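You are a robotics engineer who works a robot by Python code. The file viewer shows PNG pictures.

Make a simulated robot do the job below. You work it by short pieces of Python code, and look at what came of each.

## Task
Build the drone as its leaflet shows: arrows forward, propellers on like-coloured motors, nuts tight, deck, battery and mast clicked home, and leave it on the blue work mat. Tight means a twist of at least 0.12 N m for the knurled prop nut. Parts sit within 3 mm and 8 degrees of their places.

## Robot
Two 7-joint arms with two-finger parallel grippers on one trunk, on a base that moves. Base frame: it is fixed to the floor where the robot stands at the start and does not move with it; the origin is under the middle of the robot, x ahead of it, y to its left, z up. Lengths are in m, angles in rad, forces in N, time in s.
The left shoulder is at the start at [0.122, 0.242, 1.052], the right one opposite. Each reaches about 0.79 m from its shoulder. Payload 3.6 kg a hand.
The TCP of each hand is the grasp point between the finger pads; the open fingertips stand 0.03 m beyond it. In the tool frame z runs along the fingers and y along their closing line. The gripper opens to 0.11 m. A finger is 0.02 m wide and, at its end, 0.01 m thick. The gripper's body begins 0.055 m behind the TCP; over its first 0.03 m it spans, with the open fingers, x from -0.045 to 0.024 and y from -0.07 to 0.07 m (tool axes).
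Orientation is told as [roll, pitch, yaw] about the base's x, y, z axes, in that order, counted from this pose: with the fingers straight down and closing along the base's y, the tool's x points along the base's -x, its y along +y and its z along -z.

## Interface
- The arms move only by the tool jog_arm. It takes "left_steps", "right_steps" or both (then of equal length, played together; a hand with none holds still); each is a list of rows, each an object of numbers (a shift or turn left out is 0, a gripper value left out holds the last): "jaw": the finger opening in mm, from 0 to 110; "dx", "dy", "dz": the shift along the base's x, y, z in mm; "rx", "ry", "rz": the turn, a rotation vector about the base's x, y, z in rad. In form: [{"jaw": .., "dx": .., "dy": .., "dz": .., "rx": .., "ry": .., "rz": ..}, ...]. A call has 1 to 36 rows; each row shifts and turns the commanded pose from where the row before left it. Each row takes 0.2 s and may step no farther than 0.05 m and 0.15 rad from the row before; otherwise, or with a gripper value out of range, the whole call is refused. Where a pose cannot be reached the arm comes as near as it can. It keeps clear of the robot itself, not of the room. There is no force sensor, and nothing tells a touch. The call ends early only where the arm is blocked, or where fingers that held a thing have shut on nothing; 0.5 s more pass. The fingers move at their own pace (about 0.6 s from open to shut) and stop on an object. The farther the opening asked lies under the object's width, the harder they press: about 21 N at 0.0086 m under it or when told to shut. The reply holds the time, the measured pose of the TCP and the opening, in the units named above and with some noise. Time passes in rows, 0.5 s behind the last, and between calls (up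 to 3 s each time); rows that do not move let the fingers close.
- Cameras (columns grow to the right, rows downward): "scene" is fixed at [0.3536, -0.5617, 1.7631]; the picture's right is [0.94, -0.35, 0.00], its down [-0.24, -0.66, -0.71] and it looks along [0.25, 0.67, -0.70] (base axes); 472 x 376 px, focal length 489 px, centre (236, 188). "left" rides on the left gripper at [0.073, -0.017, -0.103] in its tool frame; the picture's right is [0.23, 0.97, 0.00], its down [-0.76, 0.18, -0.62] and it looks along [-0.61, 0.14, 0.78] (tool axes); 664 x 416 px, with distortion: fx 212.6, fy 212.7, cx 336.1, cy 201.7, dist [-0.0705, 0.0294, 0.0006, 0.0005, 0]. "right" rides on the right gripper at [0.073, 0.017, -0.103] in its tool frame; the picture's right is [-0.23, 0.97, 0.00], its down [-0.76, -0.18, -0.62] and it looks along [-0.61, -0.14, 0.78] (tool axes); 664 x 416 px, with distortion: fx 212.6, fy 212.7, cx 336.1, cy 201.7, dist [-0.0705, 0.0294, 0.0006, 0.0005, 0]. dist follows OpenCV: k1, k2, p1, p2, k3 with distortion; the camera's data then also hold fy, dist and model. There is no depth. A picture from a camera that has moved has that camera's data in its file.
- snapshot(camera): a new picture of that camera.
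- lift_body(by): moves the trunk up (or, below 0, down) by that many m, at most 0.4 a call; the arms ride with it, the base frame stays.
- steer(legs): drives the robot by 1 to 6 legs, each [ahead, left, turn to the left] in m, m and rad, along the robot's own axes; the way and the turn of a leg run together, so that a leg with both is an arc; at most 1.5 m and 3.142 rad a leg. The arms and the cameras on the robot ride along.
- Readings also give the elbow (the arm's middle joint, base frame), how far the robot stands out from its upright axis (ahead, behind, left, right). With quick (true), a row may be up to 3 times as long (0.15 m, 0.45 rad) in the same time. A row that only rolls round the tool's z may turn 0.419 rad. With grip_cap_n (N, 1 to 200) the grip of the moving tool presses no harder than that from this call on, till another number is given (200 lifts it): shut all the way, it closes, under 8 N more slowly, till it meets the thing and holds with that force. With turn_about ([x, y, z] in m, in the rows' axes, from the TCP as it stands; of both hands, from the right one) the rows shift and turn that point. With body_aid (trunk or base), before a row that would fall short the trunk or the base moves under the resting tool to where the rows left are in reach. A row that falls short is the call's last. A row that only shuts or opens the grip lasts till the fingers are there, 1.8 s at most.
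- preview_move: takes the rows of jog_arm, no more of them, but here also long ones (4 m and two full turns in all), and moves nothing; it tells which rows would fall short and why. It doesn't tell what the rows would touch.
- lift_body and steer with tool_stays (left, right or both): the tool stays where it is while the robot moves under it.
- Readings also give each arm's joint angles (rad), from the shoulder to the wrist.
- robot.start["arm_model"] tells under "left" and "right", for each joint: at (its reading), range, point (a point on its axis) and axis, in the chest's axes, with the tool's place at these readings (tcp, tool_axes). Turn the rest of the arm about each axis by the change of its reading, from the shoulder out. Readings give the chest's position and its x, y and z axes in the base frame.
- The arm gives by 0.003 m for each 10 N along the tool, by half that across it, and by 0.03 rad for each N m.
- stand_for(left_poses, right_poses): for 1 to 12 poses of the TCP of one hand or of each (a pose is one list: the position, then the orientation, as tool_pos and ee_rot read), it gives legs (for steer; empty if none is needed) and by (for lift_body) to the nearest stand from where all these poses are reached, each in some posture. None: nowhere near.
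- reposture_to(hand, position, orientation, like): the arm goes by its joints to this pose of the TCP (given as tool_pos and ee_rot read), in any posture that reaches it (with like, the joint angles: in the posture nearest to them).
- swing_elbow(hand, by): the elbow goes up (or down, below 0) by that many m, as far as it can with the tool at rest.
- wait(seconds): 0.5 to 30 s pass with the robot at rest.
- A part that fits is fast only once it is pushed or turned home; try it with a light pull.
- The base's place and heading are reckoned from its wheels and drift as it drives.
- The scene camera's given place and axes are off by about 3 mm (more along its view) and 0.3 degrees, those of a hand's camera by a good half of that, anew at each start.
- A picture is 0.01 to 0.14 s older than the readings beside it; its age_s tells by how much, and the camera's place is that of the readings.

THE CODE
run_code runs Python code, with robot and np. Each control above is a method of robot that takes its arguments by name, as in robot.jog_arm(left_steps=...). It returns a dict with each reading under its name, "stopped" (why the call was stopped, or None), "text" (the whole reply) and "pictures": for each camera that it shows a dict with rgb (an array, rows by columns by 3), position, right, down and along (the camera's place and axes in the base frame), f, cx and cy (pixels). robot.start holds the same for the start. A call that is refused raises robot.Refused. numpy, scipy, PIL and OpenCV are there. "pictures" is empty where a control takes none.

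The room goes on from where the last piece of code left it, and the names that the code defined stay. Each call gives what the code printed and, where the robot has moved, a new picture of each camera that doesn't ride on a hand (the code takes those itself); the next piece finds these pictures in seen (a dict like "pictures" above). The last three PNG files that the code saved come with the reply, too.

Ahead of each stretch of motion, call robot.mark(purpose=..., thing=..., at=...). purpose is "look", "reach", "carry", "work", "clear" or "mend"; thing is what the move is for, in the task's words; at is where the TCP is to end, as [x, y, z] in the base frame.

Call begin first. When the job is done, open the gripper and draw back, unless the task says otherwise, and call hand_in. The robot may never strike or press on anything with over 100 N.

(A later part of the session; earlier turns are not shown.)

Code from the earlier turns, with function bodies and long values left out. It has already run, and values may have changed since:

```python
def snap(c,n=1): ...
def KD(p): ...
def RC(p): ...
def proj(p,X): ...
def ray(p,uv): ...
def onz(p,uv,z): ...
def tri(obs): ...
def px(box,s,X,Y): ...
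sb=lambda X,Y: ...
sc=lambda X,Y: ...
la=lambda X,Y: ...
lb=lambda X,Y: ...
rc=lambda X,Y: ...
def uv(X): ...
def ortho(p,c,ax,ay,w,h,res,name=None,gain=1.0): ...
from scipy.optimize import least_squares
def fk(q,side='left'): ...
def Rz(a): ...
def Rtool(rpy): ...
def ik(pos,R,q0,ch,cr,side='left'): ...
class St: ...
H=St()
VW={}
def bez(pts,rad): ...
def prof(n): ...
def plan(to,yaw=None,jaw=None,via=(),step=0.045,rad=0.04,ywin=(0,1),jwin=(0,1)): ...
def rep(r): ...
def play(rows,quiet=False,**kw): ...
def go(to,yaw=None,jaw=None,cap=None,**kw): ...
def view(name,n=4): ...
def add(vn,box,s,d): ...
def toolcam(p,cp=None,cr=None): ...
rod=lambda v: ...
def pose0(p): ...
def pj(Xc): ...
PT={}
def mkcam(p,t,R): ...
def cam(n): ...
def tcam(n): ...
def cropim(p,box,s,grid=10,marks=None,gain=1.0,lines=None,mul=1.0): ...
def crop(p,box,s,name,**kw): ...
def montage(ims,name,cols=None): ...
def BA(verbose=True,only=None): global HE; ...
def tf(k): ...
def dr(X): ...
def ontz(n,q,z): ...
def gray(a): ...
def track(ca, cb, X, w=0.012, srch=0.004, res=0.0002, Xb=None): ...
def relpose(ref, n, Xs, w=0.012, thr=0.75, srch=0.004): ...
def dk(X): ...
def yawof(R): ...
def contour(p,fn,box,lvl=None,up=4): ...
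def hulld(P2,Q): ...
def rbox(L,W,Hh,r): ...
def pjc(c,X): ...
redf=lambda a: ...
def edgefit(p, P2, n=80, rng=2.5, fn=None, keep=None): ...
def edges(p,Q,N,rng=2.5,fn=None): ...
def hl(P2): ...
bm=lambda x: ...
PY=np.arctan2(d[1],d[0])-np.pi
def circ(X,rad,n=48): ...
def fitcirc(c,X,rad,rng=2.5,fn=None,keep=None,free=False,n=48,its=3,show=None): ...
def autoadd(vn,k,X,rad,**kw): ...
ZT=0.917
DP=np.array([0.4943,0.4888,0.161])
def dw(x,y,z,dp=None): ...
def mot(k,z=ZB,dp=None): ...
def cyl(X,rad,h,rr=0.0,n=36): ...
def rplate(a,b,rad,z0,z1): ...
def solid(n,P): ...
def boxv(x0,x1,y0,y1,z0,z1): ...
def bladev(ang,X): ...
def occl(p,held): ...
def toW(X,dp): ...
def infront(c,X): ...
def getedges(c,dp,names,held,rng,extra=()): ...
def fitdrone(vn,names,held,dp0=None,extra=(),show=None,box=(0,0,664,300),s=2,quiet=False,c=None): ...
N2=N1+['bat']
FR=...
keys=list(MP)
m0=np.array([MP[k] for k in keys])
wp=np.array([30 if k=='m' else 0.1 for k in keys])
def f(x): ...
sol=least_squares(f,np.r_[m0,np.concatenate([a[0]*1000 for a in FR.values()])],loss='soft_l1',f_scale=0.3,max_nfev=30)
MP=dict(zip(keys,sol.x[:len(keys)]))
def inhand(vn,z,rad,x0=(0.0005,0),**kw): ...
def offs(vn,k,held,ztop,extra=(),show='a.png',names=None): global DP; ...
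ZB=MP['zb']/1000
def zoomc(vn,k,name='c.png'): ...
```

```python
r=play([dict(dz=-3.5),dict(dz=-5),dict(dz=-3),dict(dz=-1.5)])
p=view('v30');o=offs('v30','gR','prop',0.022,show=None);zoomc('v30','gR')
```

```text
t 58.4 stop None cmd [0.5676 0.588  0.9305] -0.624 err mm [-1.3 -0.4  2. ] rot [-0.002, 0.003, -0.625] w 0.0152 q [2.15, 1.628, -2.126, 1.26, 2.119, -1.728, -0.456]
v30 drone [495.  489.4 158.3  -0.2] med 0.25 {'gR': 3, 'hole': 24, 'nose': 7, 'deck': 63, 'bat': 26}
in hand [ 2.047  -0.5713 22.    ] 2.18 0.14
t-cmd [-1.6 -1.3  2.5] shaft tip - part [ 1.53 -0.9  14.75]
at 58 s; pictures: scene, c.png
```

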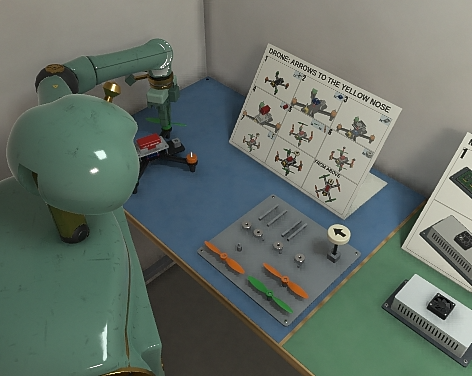

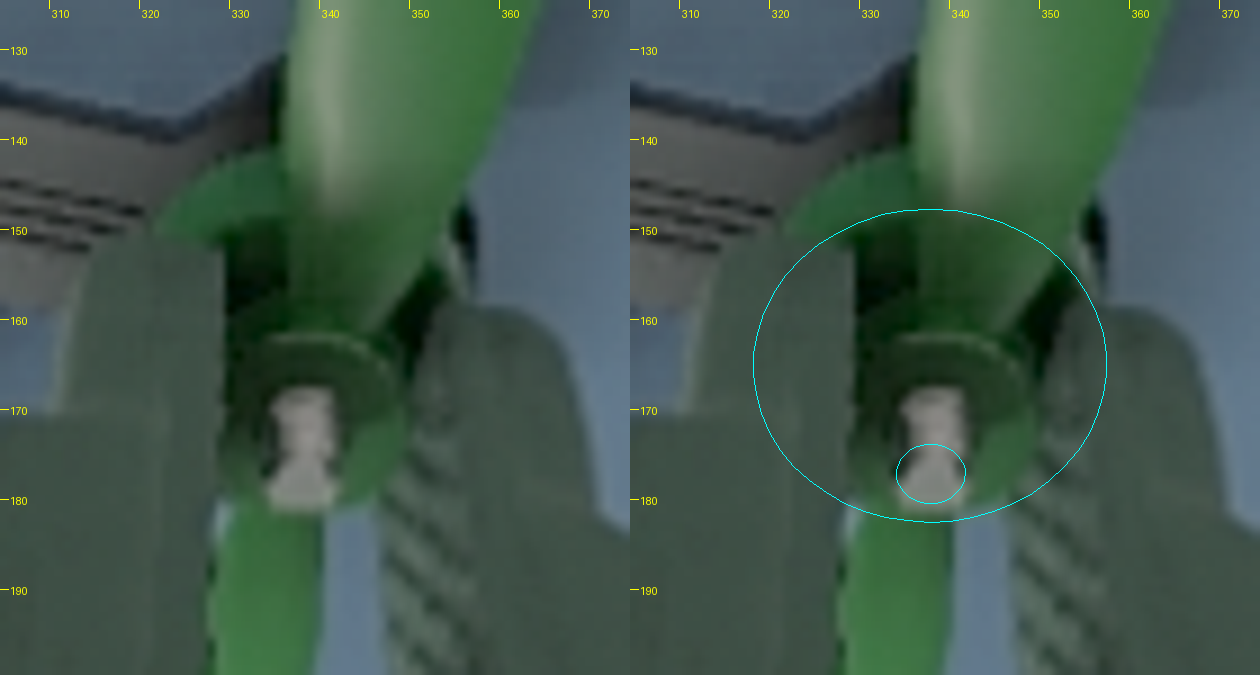

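```python
ZT=0.918;DP=np.array([0.4952,0.4893,0.1598])
def release(thing,jaw,up=0.04,first=1.5):
    robot.mark(purpose='clear',thing=thing,at=list(H.p+[0,0,up]))
    u=up*1000-first
    return play([dict(dz=first,jaw=jaw-1),dict(dz=0.01,jaw=jaw),dict(dz=u*.25),dict(dz=u*.42),dict(dz=u*.33)],quiet=True)
def hover(X,thing,yaw,jaw,z,vn,zc=1.0,zg=0.90,comp=(0.0013,0.0014)):
    robot.mark(purpose='reach',thing=thing,at=[X[0],X[1],zg])
    tg=np.array([X[0]+comp[0],X[1]+comp[1],z])
    r=go(tg,yaw=yaw,jaw=jaw,via=[[H.p[0],H.p[1],max(zc,H.p[2]+0.01)],[tg[0],tg[1],zc-0.015]],ywin=(0.05,0.85),jwin=(0.1,0.7),rad=0.05)
    return view(vn)
release('green propeller',26);p=view('v31');crop(p,(240,50,440,230),6,'a.png',gain=1.4)
p=hover(PT['pO1'],'orange propeller',PY,26,0.922,'v32')
c=cam('v32');X,rad,e=fitcirc(c,PT['pO1'],0.0077,free=True,rng=3);print(X,rad,e,(X-c['t'])*1000)
crop(p,(240,50,440,230),6,'b.png',lines=[hl(pjc(c,circ(X,rad)))],gain=1.2)
```

```text
t 63.3 stop None cmd [0.5709 0.0931 0.922 ] -1.143 err mm [-1.7 -0.4  0.6] rot [0.003, 0.002, -1.141] w 0.0262 q [1.916, 0.843, -2.025, 2.354, 1.873, -1.501, 0.799]
[0.5689 0.0922 0.8774] 0.007673718412490358 0.08549831235713484 [ -0.2928   0.7142 -45.0272]
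at 63 s; pictures: scene, a.png, b.png
```

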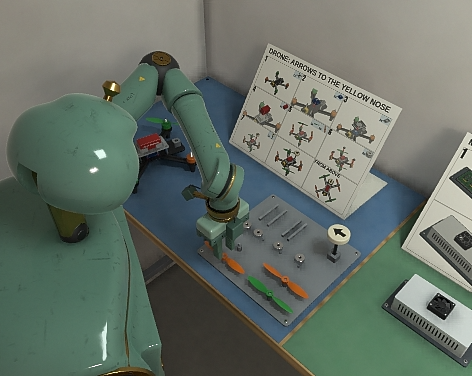

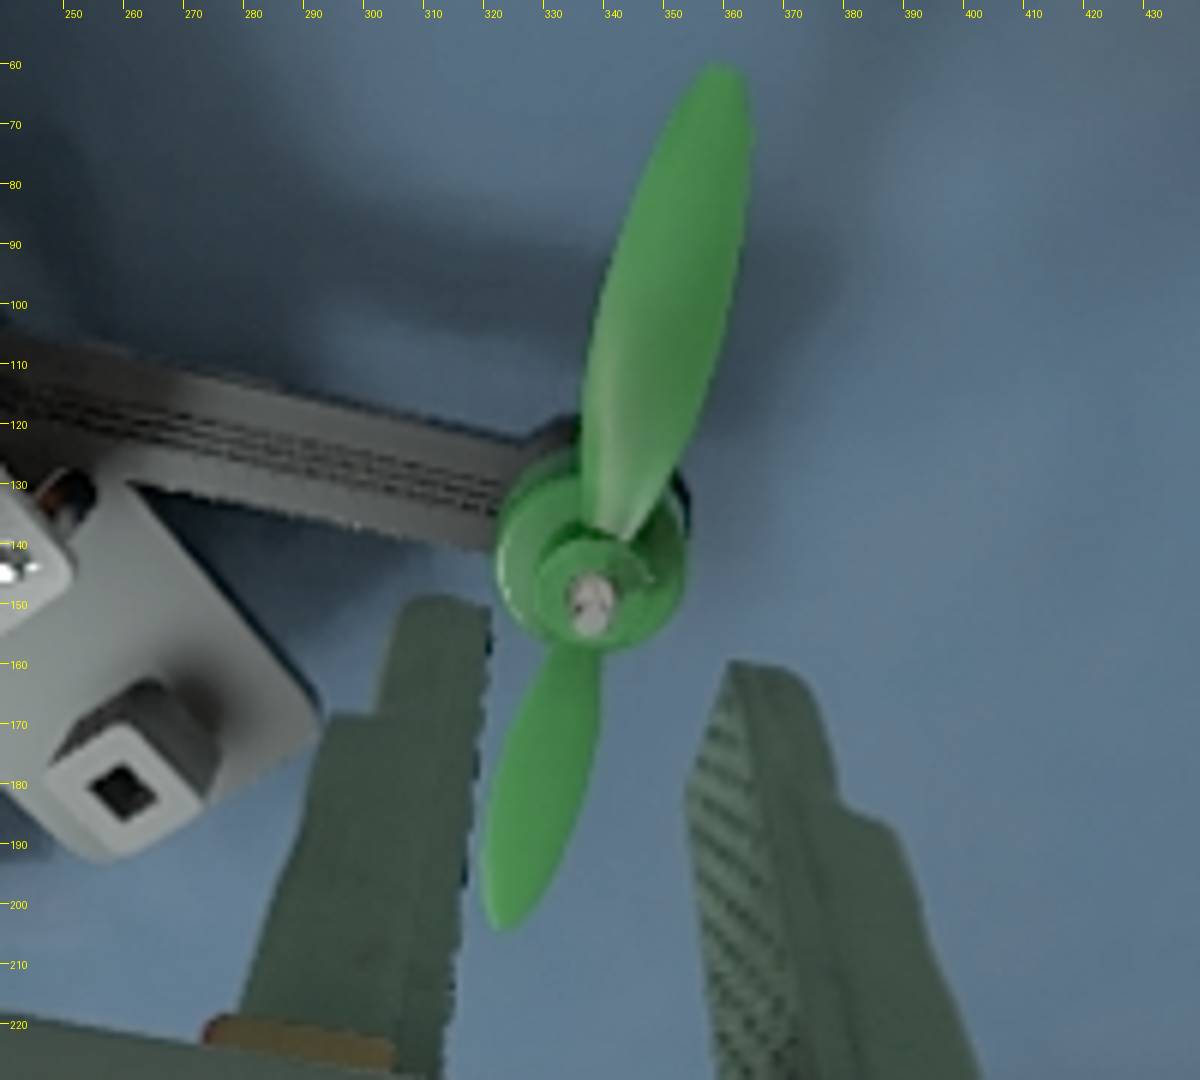

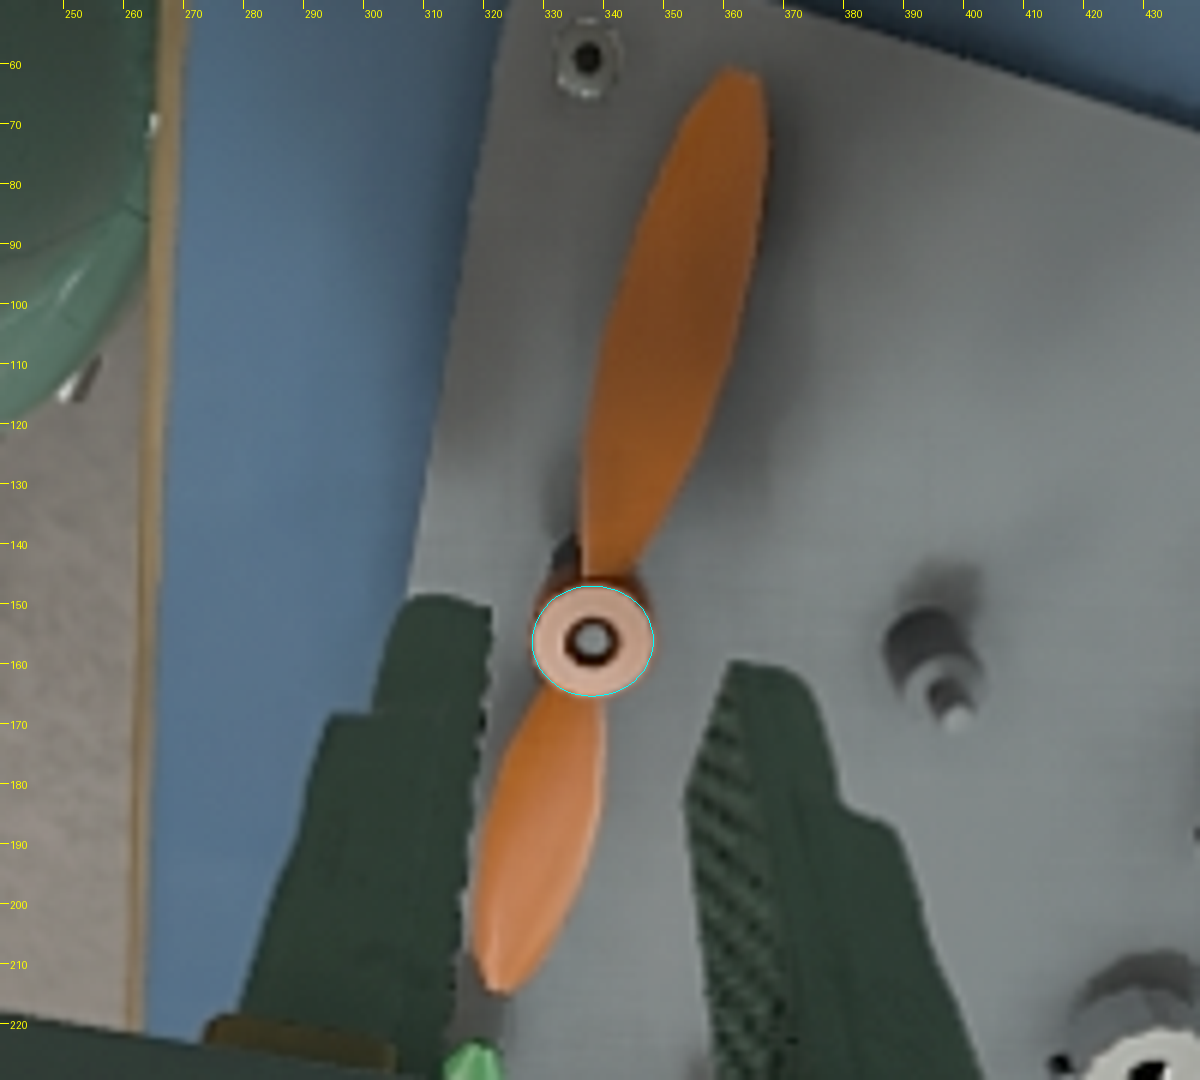

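```python
def grab(X,c,zt,jaw,cap,vn):
    d=X-c['t'];r=play(plan(H.p+[d[0]*0.8,d[1]*0.8,zt-c['t'][2]],jaw=jaw,step=0.016)+[dict(jaw=0)],grip_cap_n=cap);return view(vn)
def carry(k,thing,yaw,z,vn,mid=None,zend=0.932,comp=(0.0015,0.0016),h=(0,0),zc=0.995):
    X=mot(k) if isinstance(k,str) else k;robot.mark(purpose='carry',thing=thing,at=[X[0],X[1],zend])
    tg=np.array([X[0]+comp[0],X[1]+comp[1],z])-Rtool([0,0,yaw])@np.array([h[0],h[1],0])
    rows=plan(tg,yaw=yaw,via=[[H.p[0],H.p[1],zc-0.01]]+([mid] if mid is not None else [])+[[tg[0],tg[1],zc+0.015]],ywin=(0.12,0.85),rad=0.05)
    t=robot.preview_move(left_steps=rows)['text'];assert 'every row is in reach' in t,t
    play(rows);return view(vn)
p=grab(X,c,0.9002,24,14,'v33');assert 0.014<H.r['left_width']<0.017
zt=pose0(p)[0][2]-0.8774;print(zt);h=inhand('v33',zt,0.00355,rng=2)
p=carry('oF','orange propeller',DP[2]-3*np.pi/4,0.957,'v34',mid=[0.55,0.30,1.01],h=h)
PROPS={'gR':DP[2]-np.pi/4}
def ex(): return [b for k,a in PROPS.items() for b in bladev(a,mot(k,0.911))]
o=offs('v34','oF','prop',zt,extra=ex());zoomc('v34','oF')
```

```text
t 65.0 stop None cmd [0.5706 0.0937 0.8997] -1.143 err mm [-0.4 -0.2  0.8] rot [0.001, 0.002, -1.141] w 0.015 q [1.854, 0.838, -2.042, 2.334, 1.791, -1.473, 0.796]
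0.022360591405685692
in hand [-0.195  -0.0427 22.3606] 3.56 0.05
t 68.7 stop None cmd [0.3996 0.5613 0.957 ] -2.196 err mm [-1.  -0.5  1.6] rot [-0.001, 0.001, -2.193] w 0.0152 q [2.316, 2.227, -1.817, 1.766, 2.149, -2.361, -1.77]
v34 drone [494.9 490.2 159.3  -0.2] med 0.23 {'gR': 11, 'oF': 9, 'oR': 39, 'hole': 24, 'nose': 22, 'deck': 63, 'bat': 22}
in hand [ 0.0903 -0.2062 22.3606] 3.41 0.13
t-cmd [-1.2 -1.6  1.2] shaft tip - part [-0.63  0.52 -9.41]
at 69 s; pictures: scene, a.png, c.png
```

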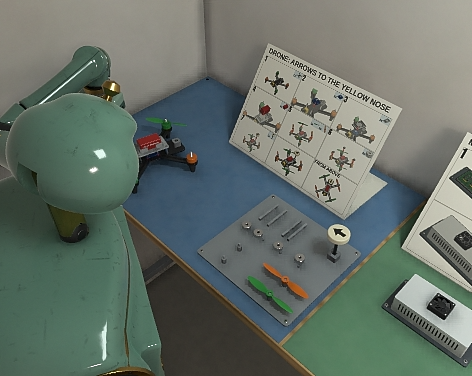

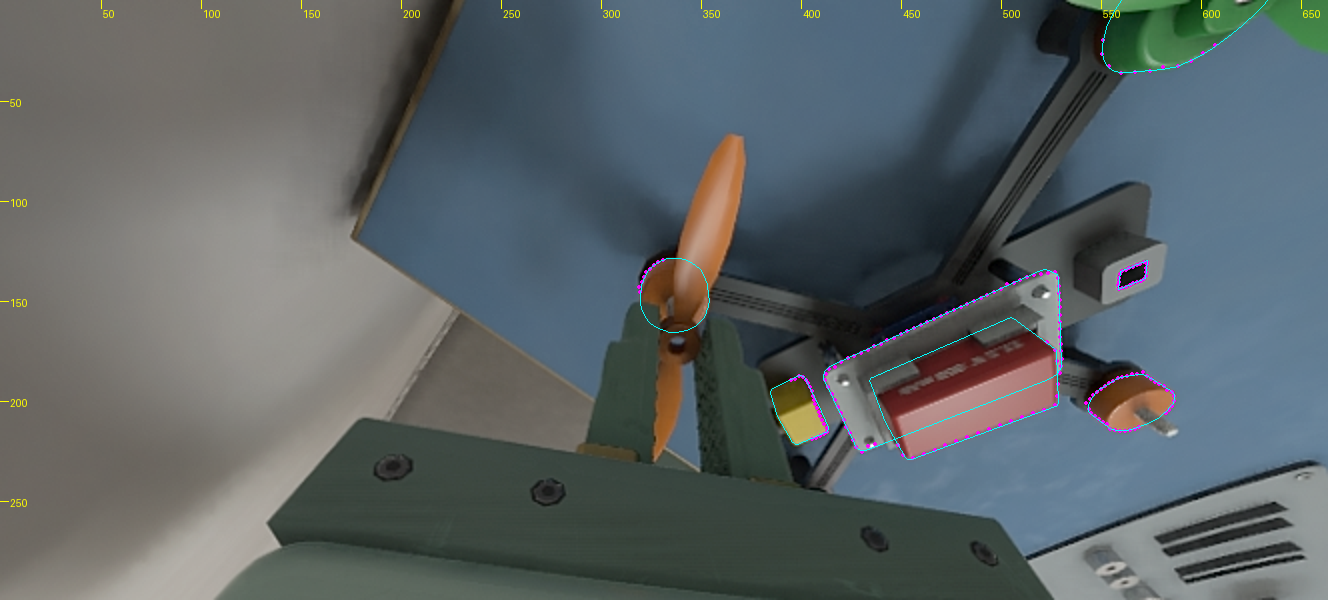

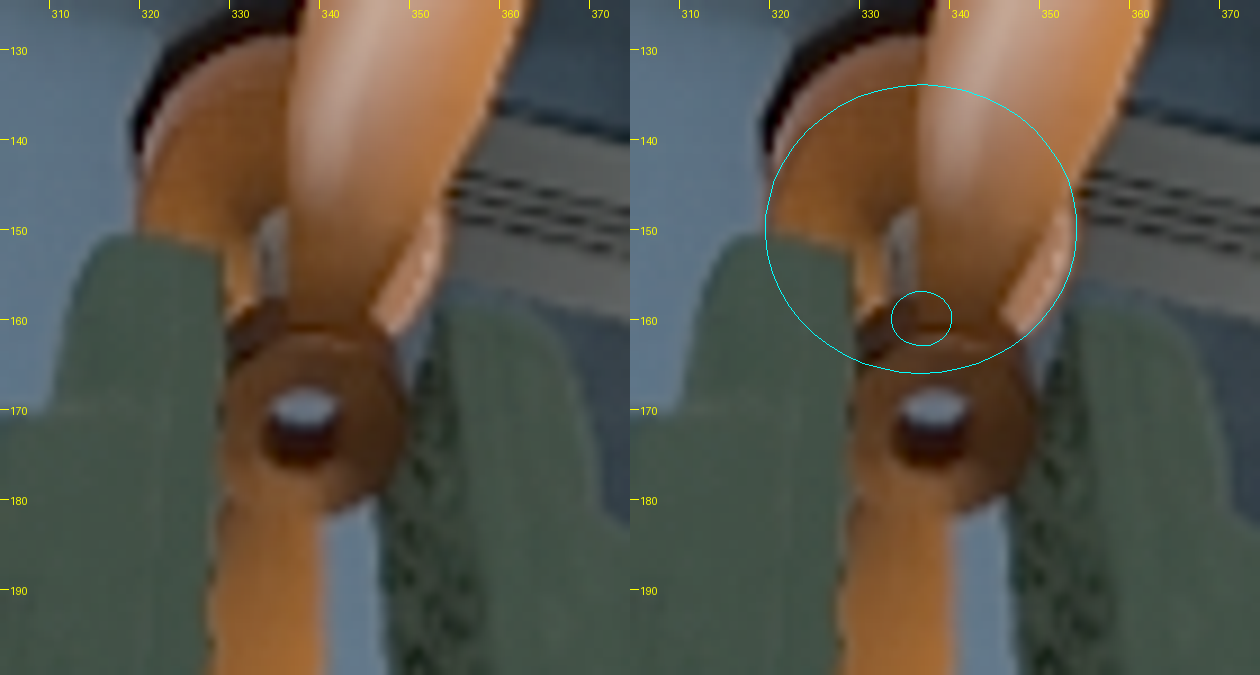

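```python
r=play([dict(dx=-0.95,dy=0.6,dz=-3),dict(dz=-4),dict(dz=-3.5),dict(dz=-3.5)])
p=view('v35');o=offs('v35','oF','prop',zt,extra=ex(),show=None);zoomc('v35','oF')
```

```text
t 69.7 stop None cmd [0.3986 0.5619 0.943 ] -2.196 err mm [-1.2 -2.1  0.8] rot [0.001, 0.0, -2.192] w 0.0152 q [2.349, 2.244, -1.859, 1.756, 2.096, -2.332, -1.808]
v35 drone [495.1 489.3 159.5  -0.4] med 0.21 {'gR': 12, 'oF': 5, 'oR': 39, 'hole': 24, 'nose': 24, 'deck': 58, 'bat': 22}
in hand [-0.2881 -0.1529 22.3606] 3.1 0.14
t-cmd [-1.3 -2.   0.5] shaft tip - part [ 0.89 -0.09  5.07]
at 70 s; pictures: scene, c.png
```

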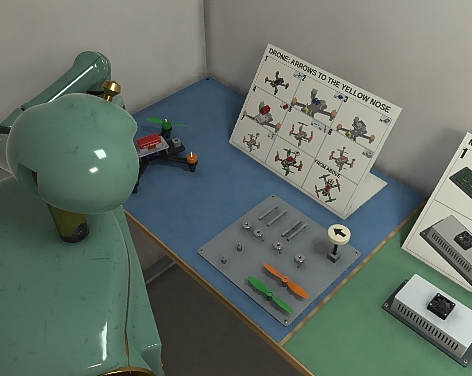

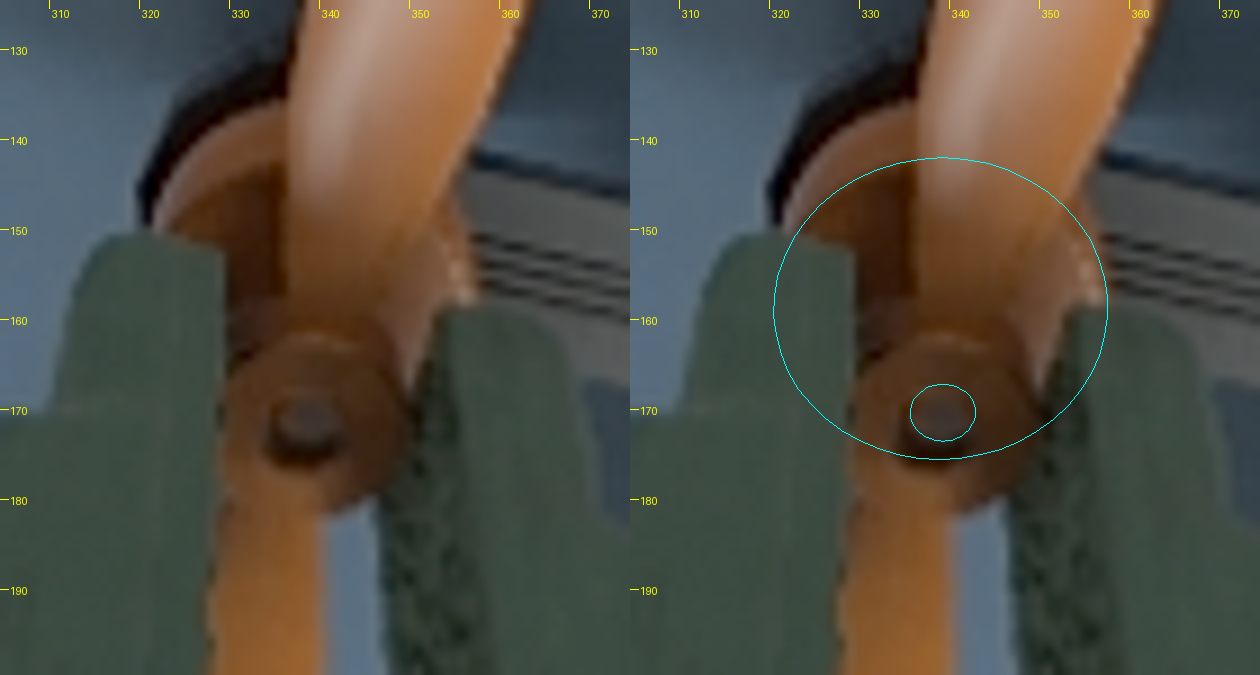

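```python
r=play([dict(dx=0.4,dy=-0.2,dz=-3.5),dict(dz=-4.5),dict(dz=-3),dict(dz=-1.3)])
p=view('v36');i1=cropim(p,(290,100,400,210),6,gain=1.5)
assert pose0(p)[0][2]<0.9345
release('orange propeller',26);p=view('v37');montage([i1,cropim(p,(290,100,400,210),6,gain=1.5)],'a.png')
PROPS['oF']=DP[2]-3*np.pi/4;DP=np.array([0.4952,0.4893,0.1597])
def hover(X,thing,yaw,jaw,z,vn,zc=1.0,zg=0.90,comp=(0.0013,0.0016),mid=None):
    robot.mark(purpose='reach',thing=thing,at=[X[0],X[1],zg])
    tg=np.array([X[0]+comp[0],X[1]+comp[1],z])
    rows=plan(tg,yaw=yaw,jaw=jaw,via=[[H.p[0],H.p[1],max(zc,H.p[2]+0.01)]]+([mid] if mid is not None else [])+[[tg[0],tg[1],zc-0.015]],ywin=(0.05,0.85),jwin=(0.1,0.7),rad=0.05)
    t=robot.preview_move(left_steps=rows)['text'];assert 'every row is in reach' in t,t
    play(rows);return view(vn)
PT['pG2']=PT['pO2']+PT['pO1']-PT['pG1']
p=hover(PT['pG2'],'green propeller',PY,26,0.922,'v38',mid=[0.56,0.28,1.0])
c=cam('v38');X,rad,e=fitcirc(c,PT['pG2'],0.0077,free=True,rng=3);print(X,rad,e,(X-c['t'])*1000)
crop(p,(240,50,440,230),6,'b.png',lines=[hl(pjc(c,circ(X,rad)))],gain=1.2)
```

```text
t 70.7 stop None cmd [0.399  0.5617 0.9307] -2.196 err mm [-0.1 -1.   2.6] rot [0.001, 0.002, -2.192] w 0.0152 q [2.374, 2.258, -1.894, 1.752, 2.053, -2.304, -1.834]
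t 76.1 stop None cmd [ 0.629 -0.034  0.922] -1.143 err mm [-2.  -2.4  0.8] rot [-0.003, 0.006, -1.148] w 0.0261 q [1.763, 0.408, -1.805, 1.96, 2.004, -1.623, 0.894]
[ 0.6265 -0.0358  0.878 ] 0.007554780138991827 0.08703455156481676 [ -0.6381   1.1037 -44.4789]
at 76 s; pictures: scene, a.png, b.png
```

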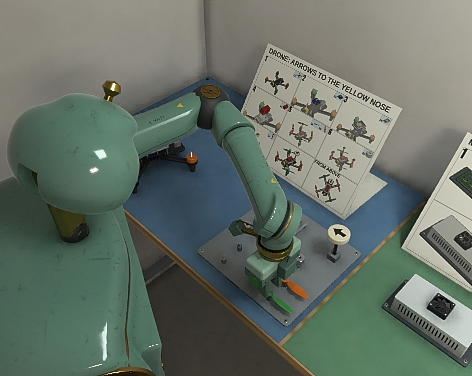

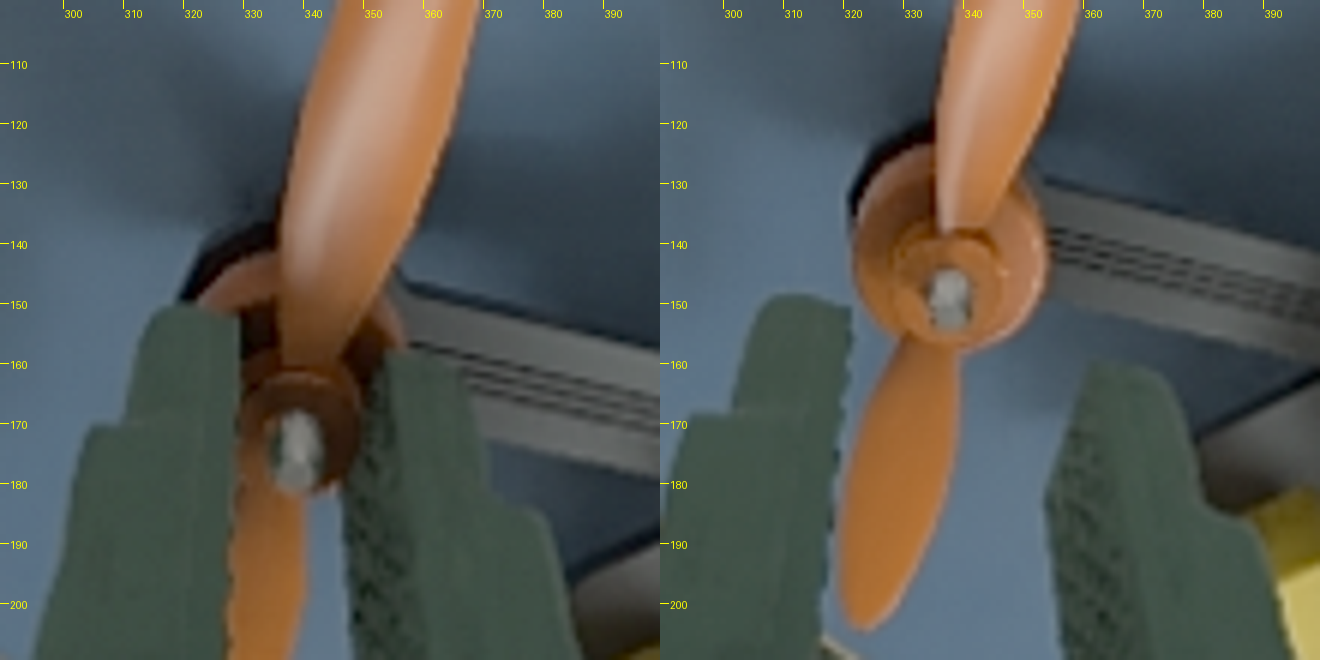

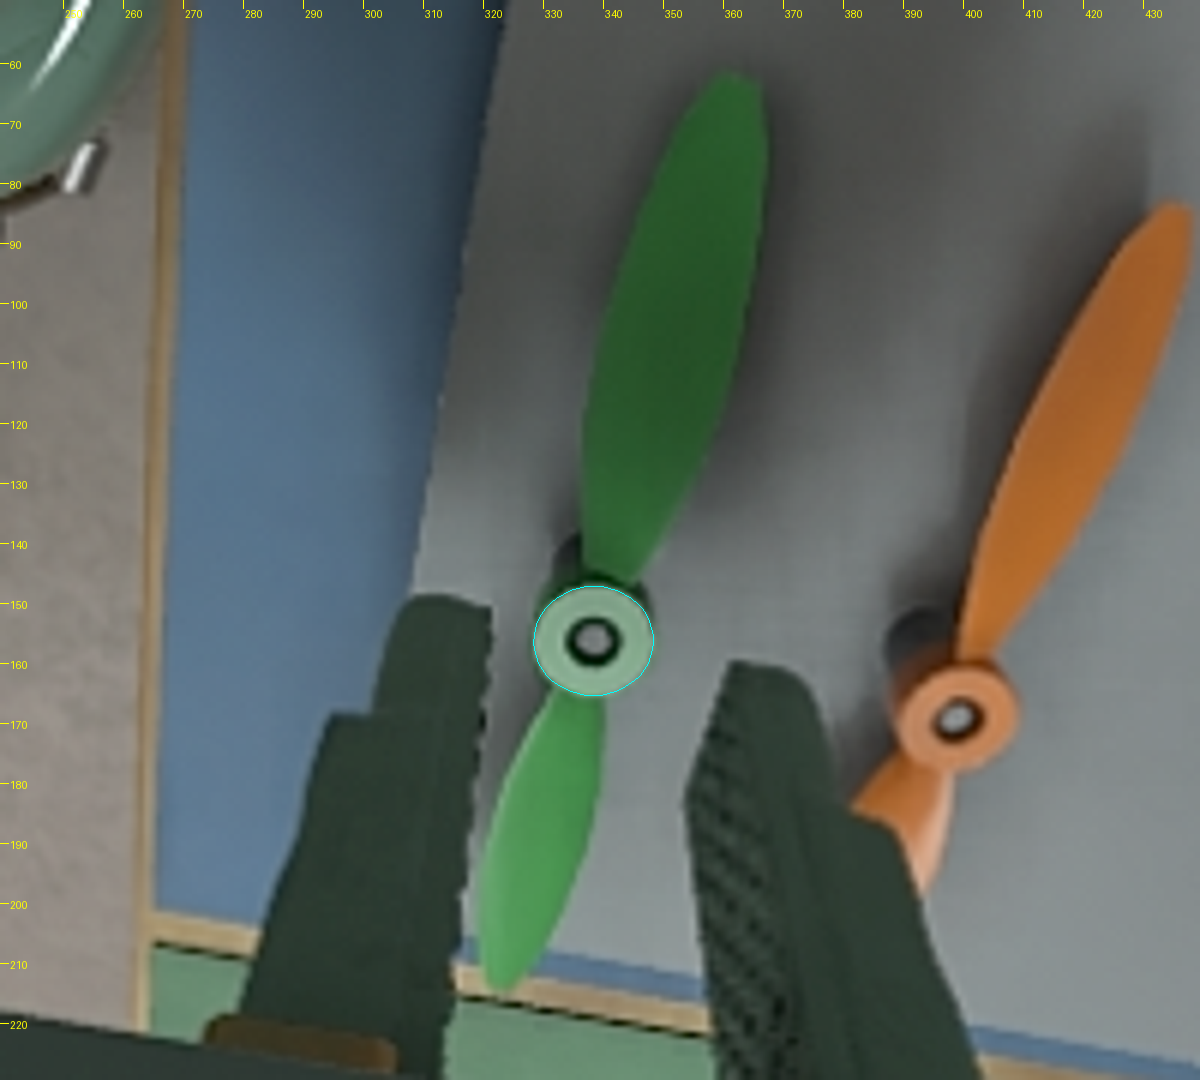

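```python
X,rad,e=fitcirc(c,np.r_[X[:2],0.8774],0.0077,free=True,rng=3)
p=grab(X,c,0.9002,24,14,'v39');assert 0.014<H.r['left_width']<0.017
zt=pose0(p)[0][2]-0.8774;print(zt);zt=0.5*(zt+0.0225);h=inhand('v39',zt,0.00355,rng=2)
p=carry('gF','green propeller',DP[2]-np.pi/4,0.957,'v40',mid=[0.57,0.25,1.0],h=h,zc=0.985)
o=offs('v40','gF','prop',zt,extra=ex());zoomc('v40','gF')
```

```text
t 77.9 stop None cmd [ 0.6286 -0.0333  0.8997] -1.143 err mm [-1.4 -0.8  1.3] rot [0.002, -0.001, -1.137] w 0.0154 q [1.712, 0.408, -1.824, 1.951, 1.929, -1.593, 0.895]
0.02395728082334081
in hand [-0.3593 -0.0791 23.2286] 3.57 0.03
t 81.2 stop None cmd [0.4262 0.3939 0.957 ] -0.626 err mm [-0.8 -1.5  0.5] rot [0.005, -0.003, -0.628] w 0.0152 q [2.171, 2.26, -1.887, 2.382, 2.204, -2.243, 0.325]
v40 drone [495.2 490.6 160.7   0.3] med 0.19 {'gR': 21, 'oF': 11, 'gF': 9, 'nose': 31, 'deck': 60, 'bat': 21}
in hand [-0.4785 -0.2447 23.2286] 3.37 0.08
t-cmd [-0.8 -1.6  0.8] shaft tip - part [-0.82  1.35 -8.5 ]
at 81 s; pictures: scene, a.png, c.png
```

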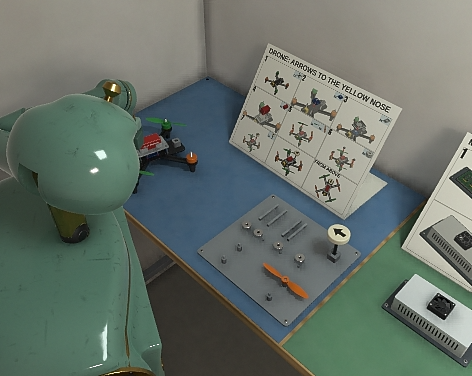

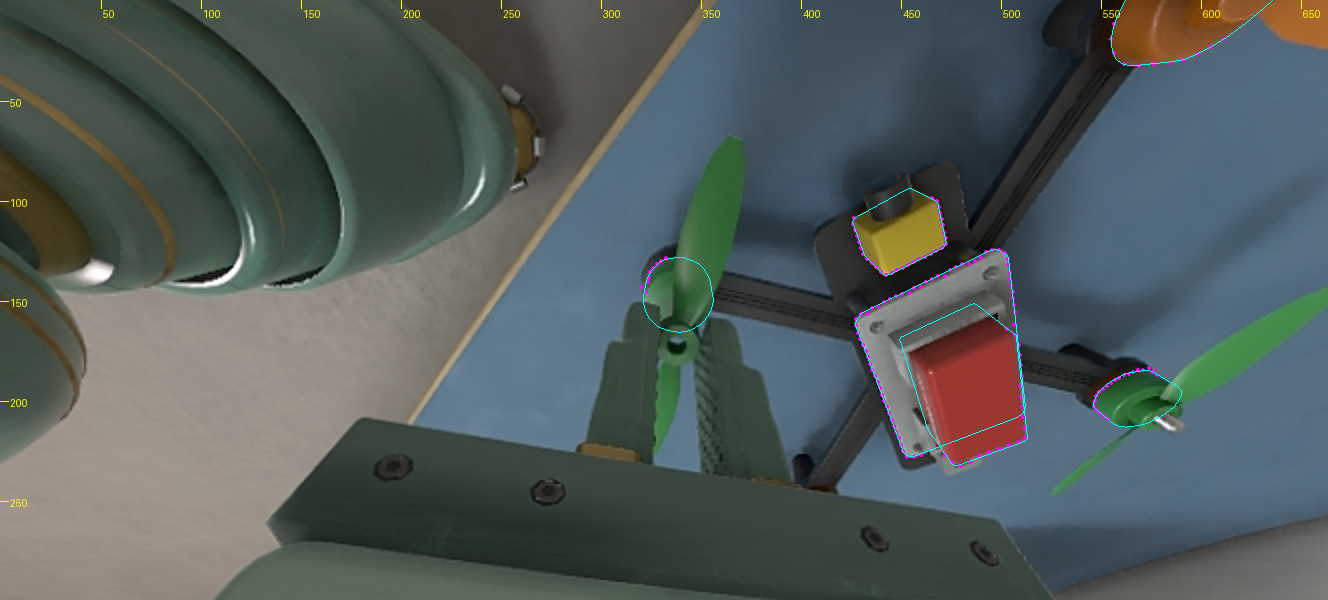

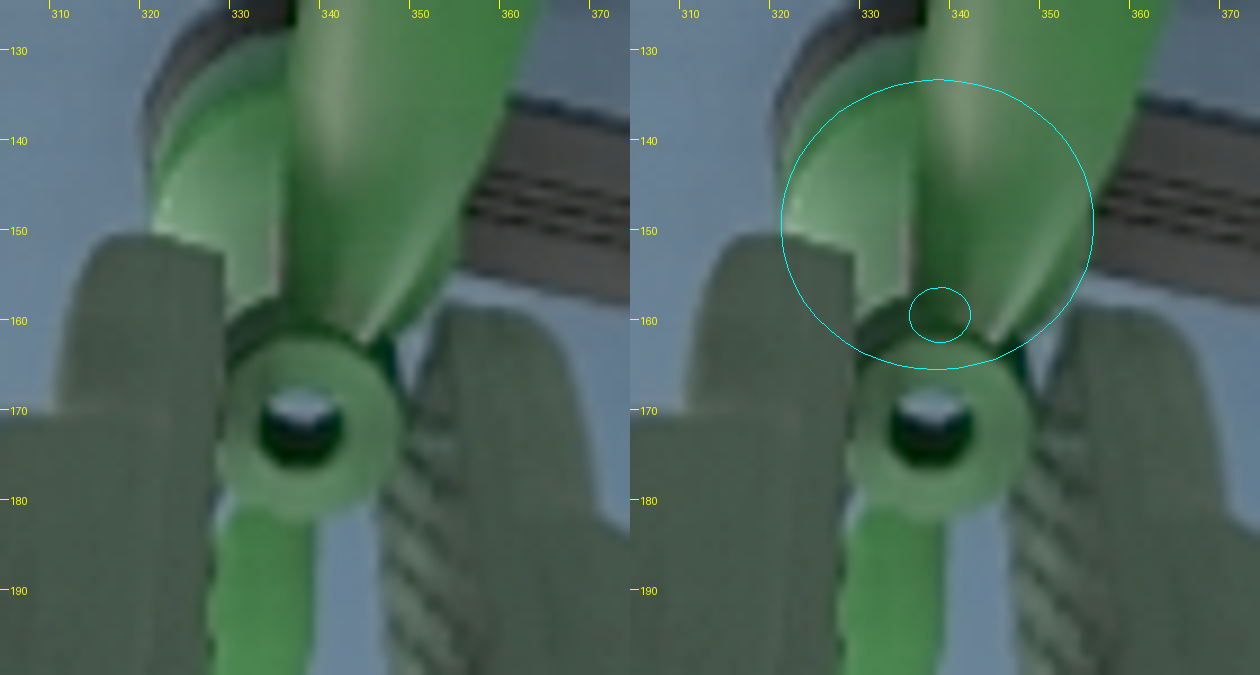

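```python
r=play([dict(dx=-0.75,dy=1.15,dz=-2.5),dict(dz=-3.5),dict(dz=-3.5),dict(dz=-3.5)])
p=view('v41');o=offs('v41','gF','prop',zt,extra=ex(),show=None);zoomc('v41','gF')
```

```text
t 82.4 stop None cmd [0.4254 0.3951 0.944 ] -0.626 err mm [-1.8 -1.7  0.1] rot [0.003, -0.005, -0.628] w 0.0152 q [2.196, 2.283, -1.943, 2.374, 2.142, -2.218, 0.284]
v41 drone [495.3 489.5 158.9  -0.4] med 0.16 {'gR': 22, 'oF': 12, 'gF': 5, 'nose': 32, 'deck': 62, 'bat': 21}
in hand [ 0.2797 -0.3524 23.2286] 2.0 0.05
t-cmd [-1.6 -2.2  0.5] shaft tip - part [ 1.37 -0.47  4.16]
at 82 s; pictures: scene, c.png
```

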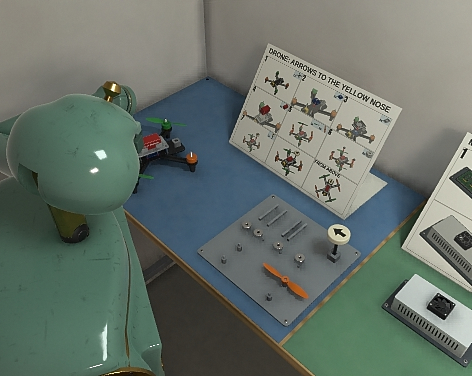

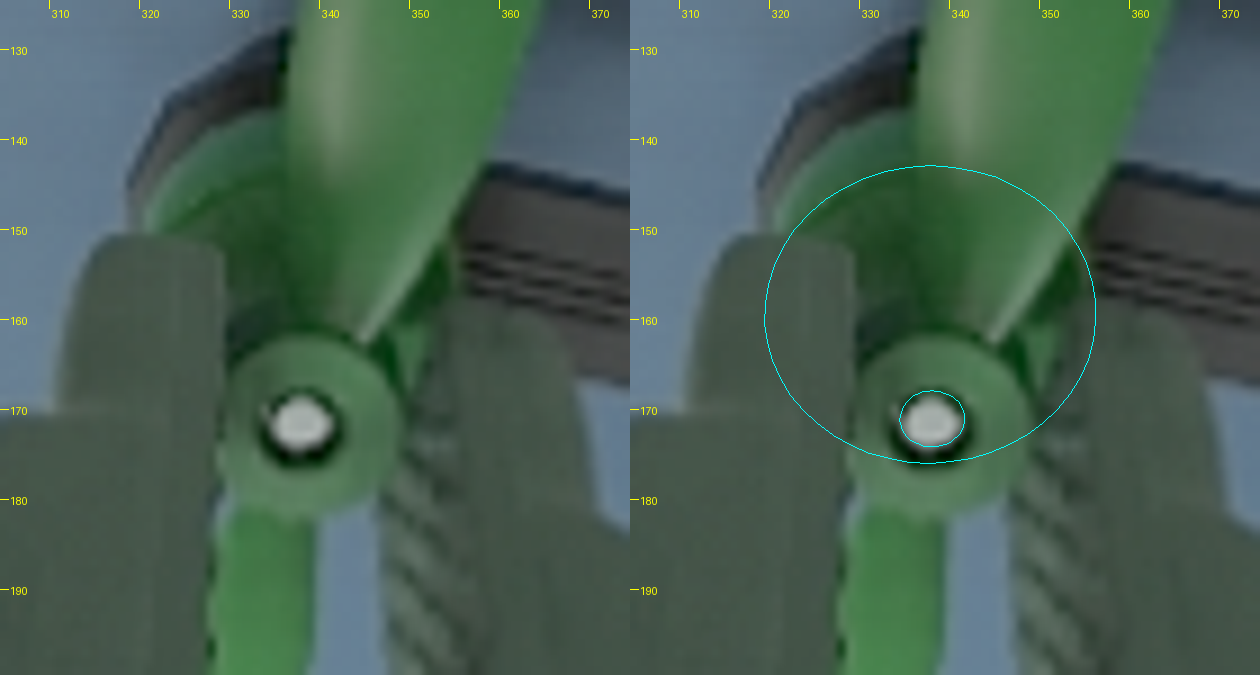

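```python
r=play([dict(dx=0.5,dy=-0.1,dz=-3.5),dict(dz=-4.5),dict(dz=-3),dict(dz=-1.5)])
p=view('v42');i1=cropim(p,(290,100,400,210),6,gain=1.5)
assert pose0(p)[0][2]<0.9352
release('green propeller',26);p=view('v43');montage([i1,cropim(p,(290,100,400,210),6,gain=1.5)],'a.png')
PROPS['gF']=DP[2]-np.pi/4;DP=np.array([0.4952,0.4895,0.1597])
p=hover(PT['pO2'],'orange propeller',PY,26,0.922,'v44',mid=[0.56,0.25,0.985],zc=0.985,comp=(0.0009,0.002))
c=cam('v44');X,rad,e=fitcirc(c,np.r_[PT['pO2'][:2],0.8776],0.0077,free=True,rng=3);print(X,rad,e,(X-c['t'])*1000)
crop(p,(240,50,440,230),6,'b.png',lines=[hl(pjc(c,circ(X,rad)))],gain=1.2);crop(p,(0,0,664,416),2,'c.png',grid=50)
```

```text
t 83.4 stop None cmd [0.4259 0.395  0.9315] -0.626 err mm [-1.6 -1.   1.2] rot [0.007, -0.003, -0.627] w 0.0154 q [2.238, 2.297, -2.002, 2.368, 2.096, -2.22, 0.278]
t 88.0 stop None cmd [ 0.6739 -0.0128  0.922 ] -1.143 err mm [-0.9 -0.8  0.8] rot [-0.003, 0.002, -1.143] w 0.0265 q [1.806, 0.438, -1.864, 1.824, 2.035, -1.552, 0.689]
[ 0.6729 -0.0151  0.8776] 0.007651268490545666 0.06991844317901771 [ -0.2995  -0.9453 -44.9378]
at 88 s; pictures: scene, a.png, b.png, c.png
```

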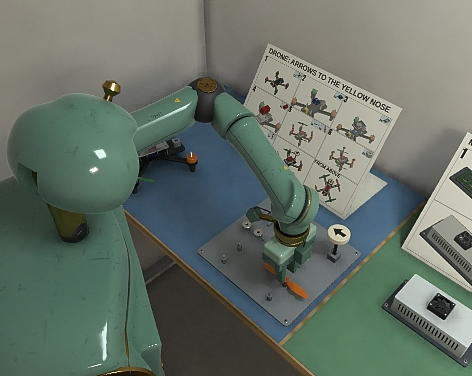

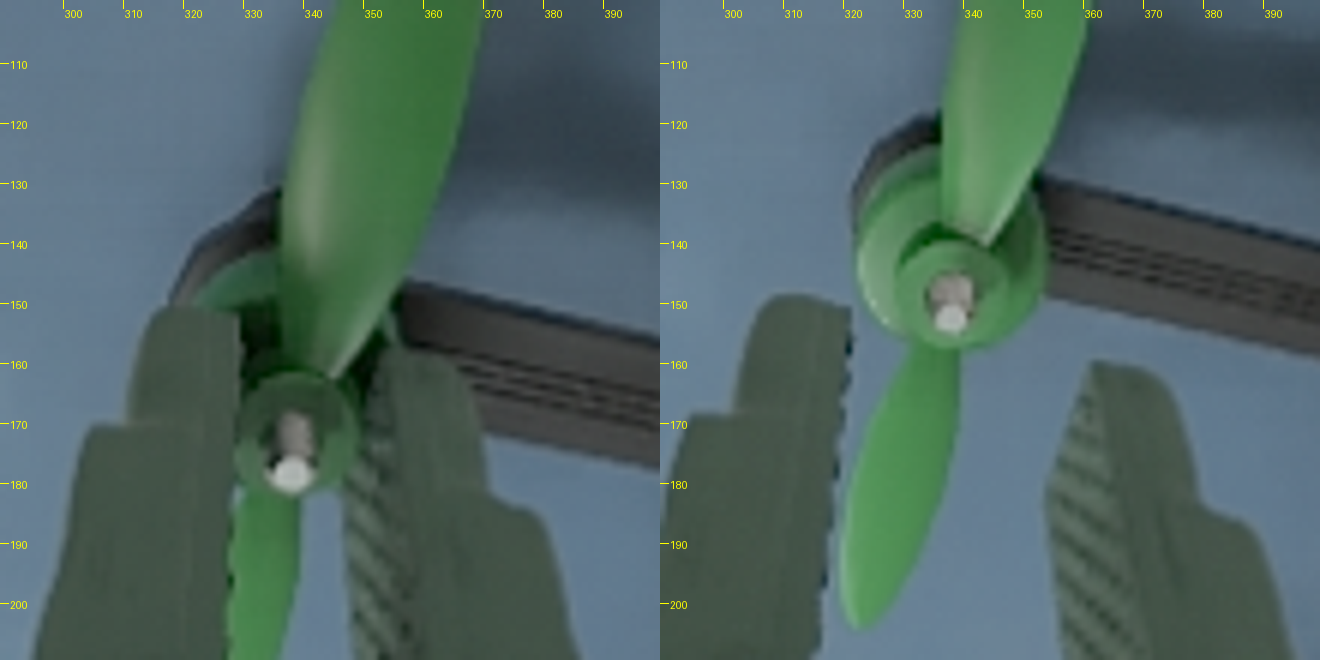

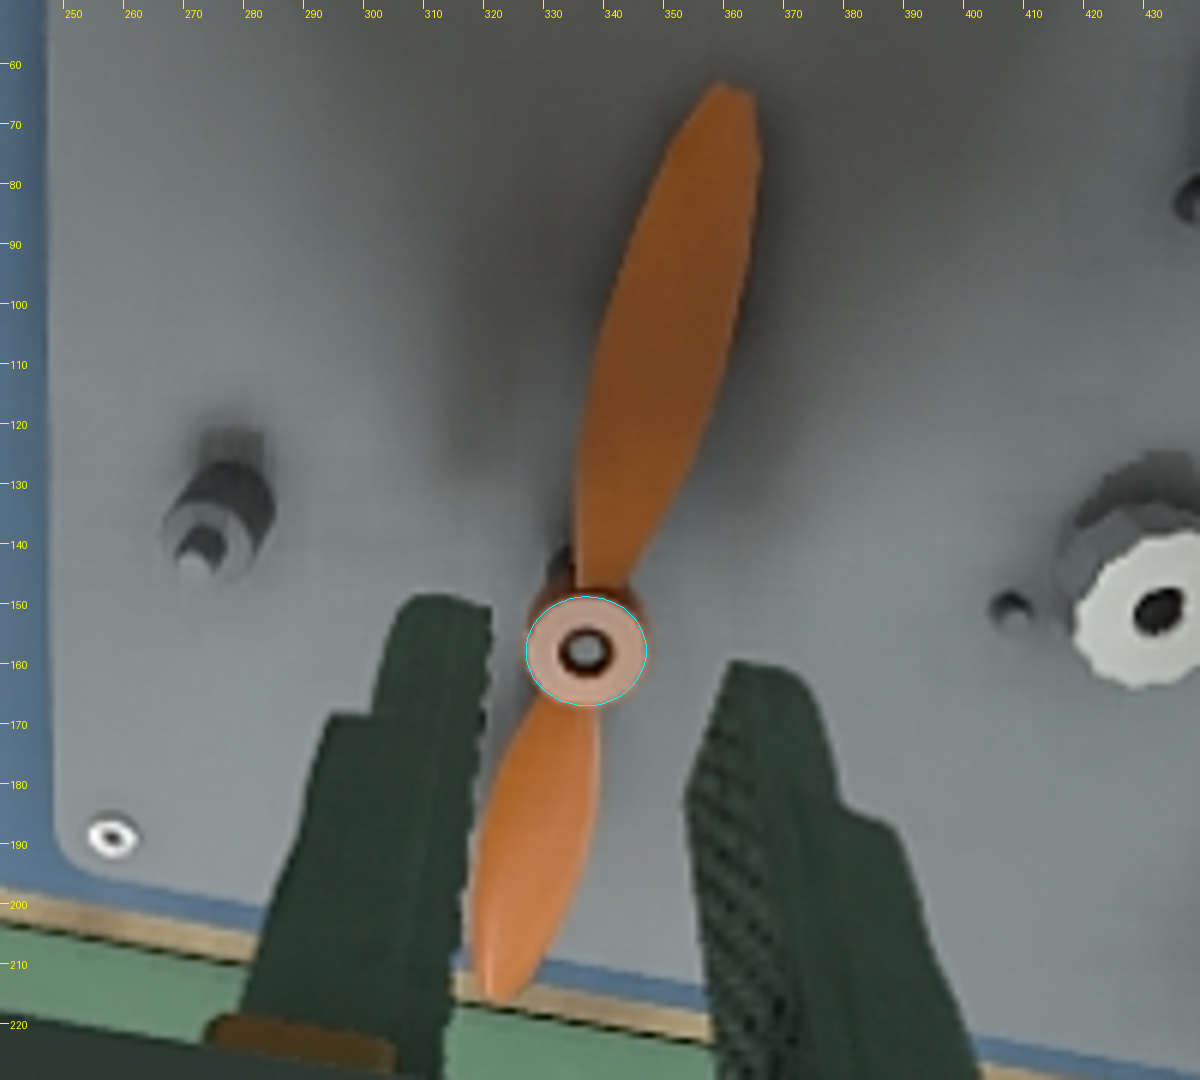

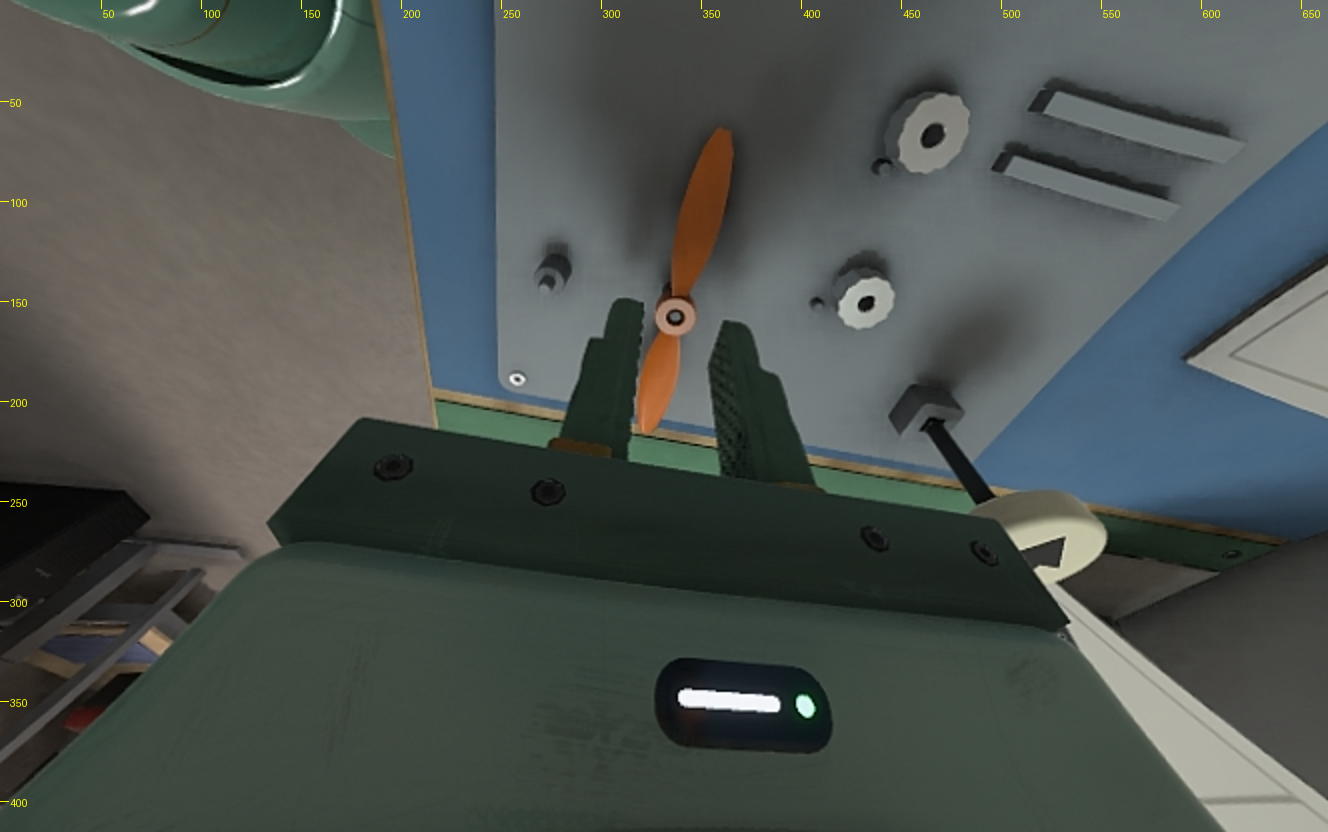

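```python
p=grab(X,c,0.8999,24,14,'v45');assert 0.014<H.r['left_width']<0.017
zt=pose0(p)[0][2]-0.8778;print(zt);zt=0.5*(zt+0.0225);h=inhand('v45',zt,0.00355,rng=2)
p=carry('oR','orange propeller',DP[2]+np.pi/4,0.957,'v46',h=h,zc=0.985)
o=offs('v46','oR','prop',zt,extra=ex());zoomc('v46','oR')
```

```text
t 89.8 stop None cmd [ 0.6737 -0.0135  0.8994] -1.143 err mm [-1.9 -0.1  0. ] rot [-0.003, 0.002, -1.143] w 0.0154 q [1.758, 0.428, -1.876, 1.806, 1.977, -1.522, 0.682]
0.02229613848765144
in hand [-0.3063  0.0838 22.3981] 3.61 0.03
t 94.3 stop None cmd [0.5939 0.4205 0.957 ] 0.945 err mm [-2.4  0.4  0.7] rot [-0.003, 0.001, 0.948] w 0.0151 q [2.238, 1.649, -2.129, 1.873, 2.108, -1.857, 1.773]
v46 drone [495.5 489.9 161.2  -0.6] med 0.17 {'oF': 22, 'gF': 13, 'oR': 9, 'nose': 20, 'deck': 63, 'bat': 22}
in hand [ 0.1454  0.049  22.3981] 3.15 0.06
t-cmd [-2.  -0.3  1.1] shaft tip - part [ 1.02 -0.32 -9.66]
at 94 s; pictures: scene, a.png, c.png
```

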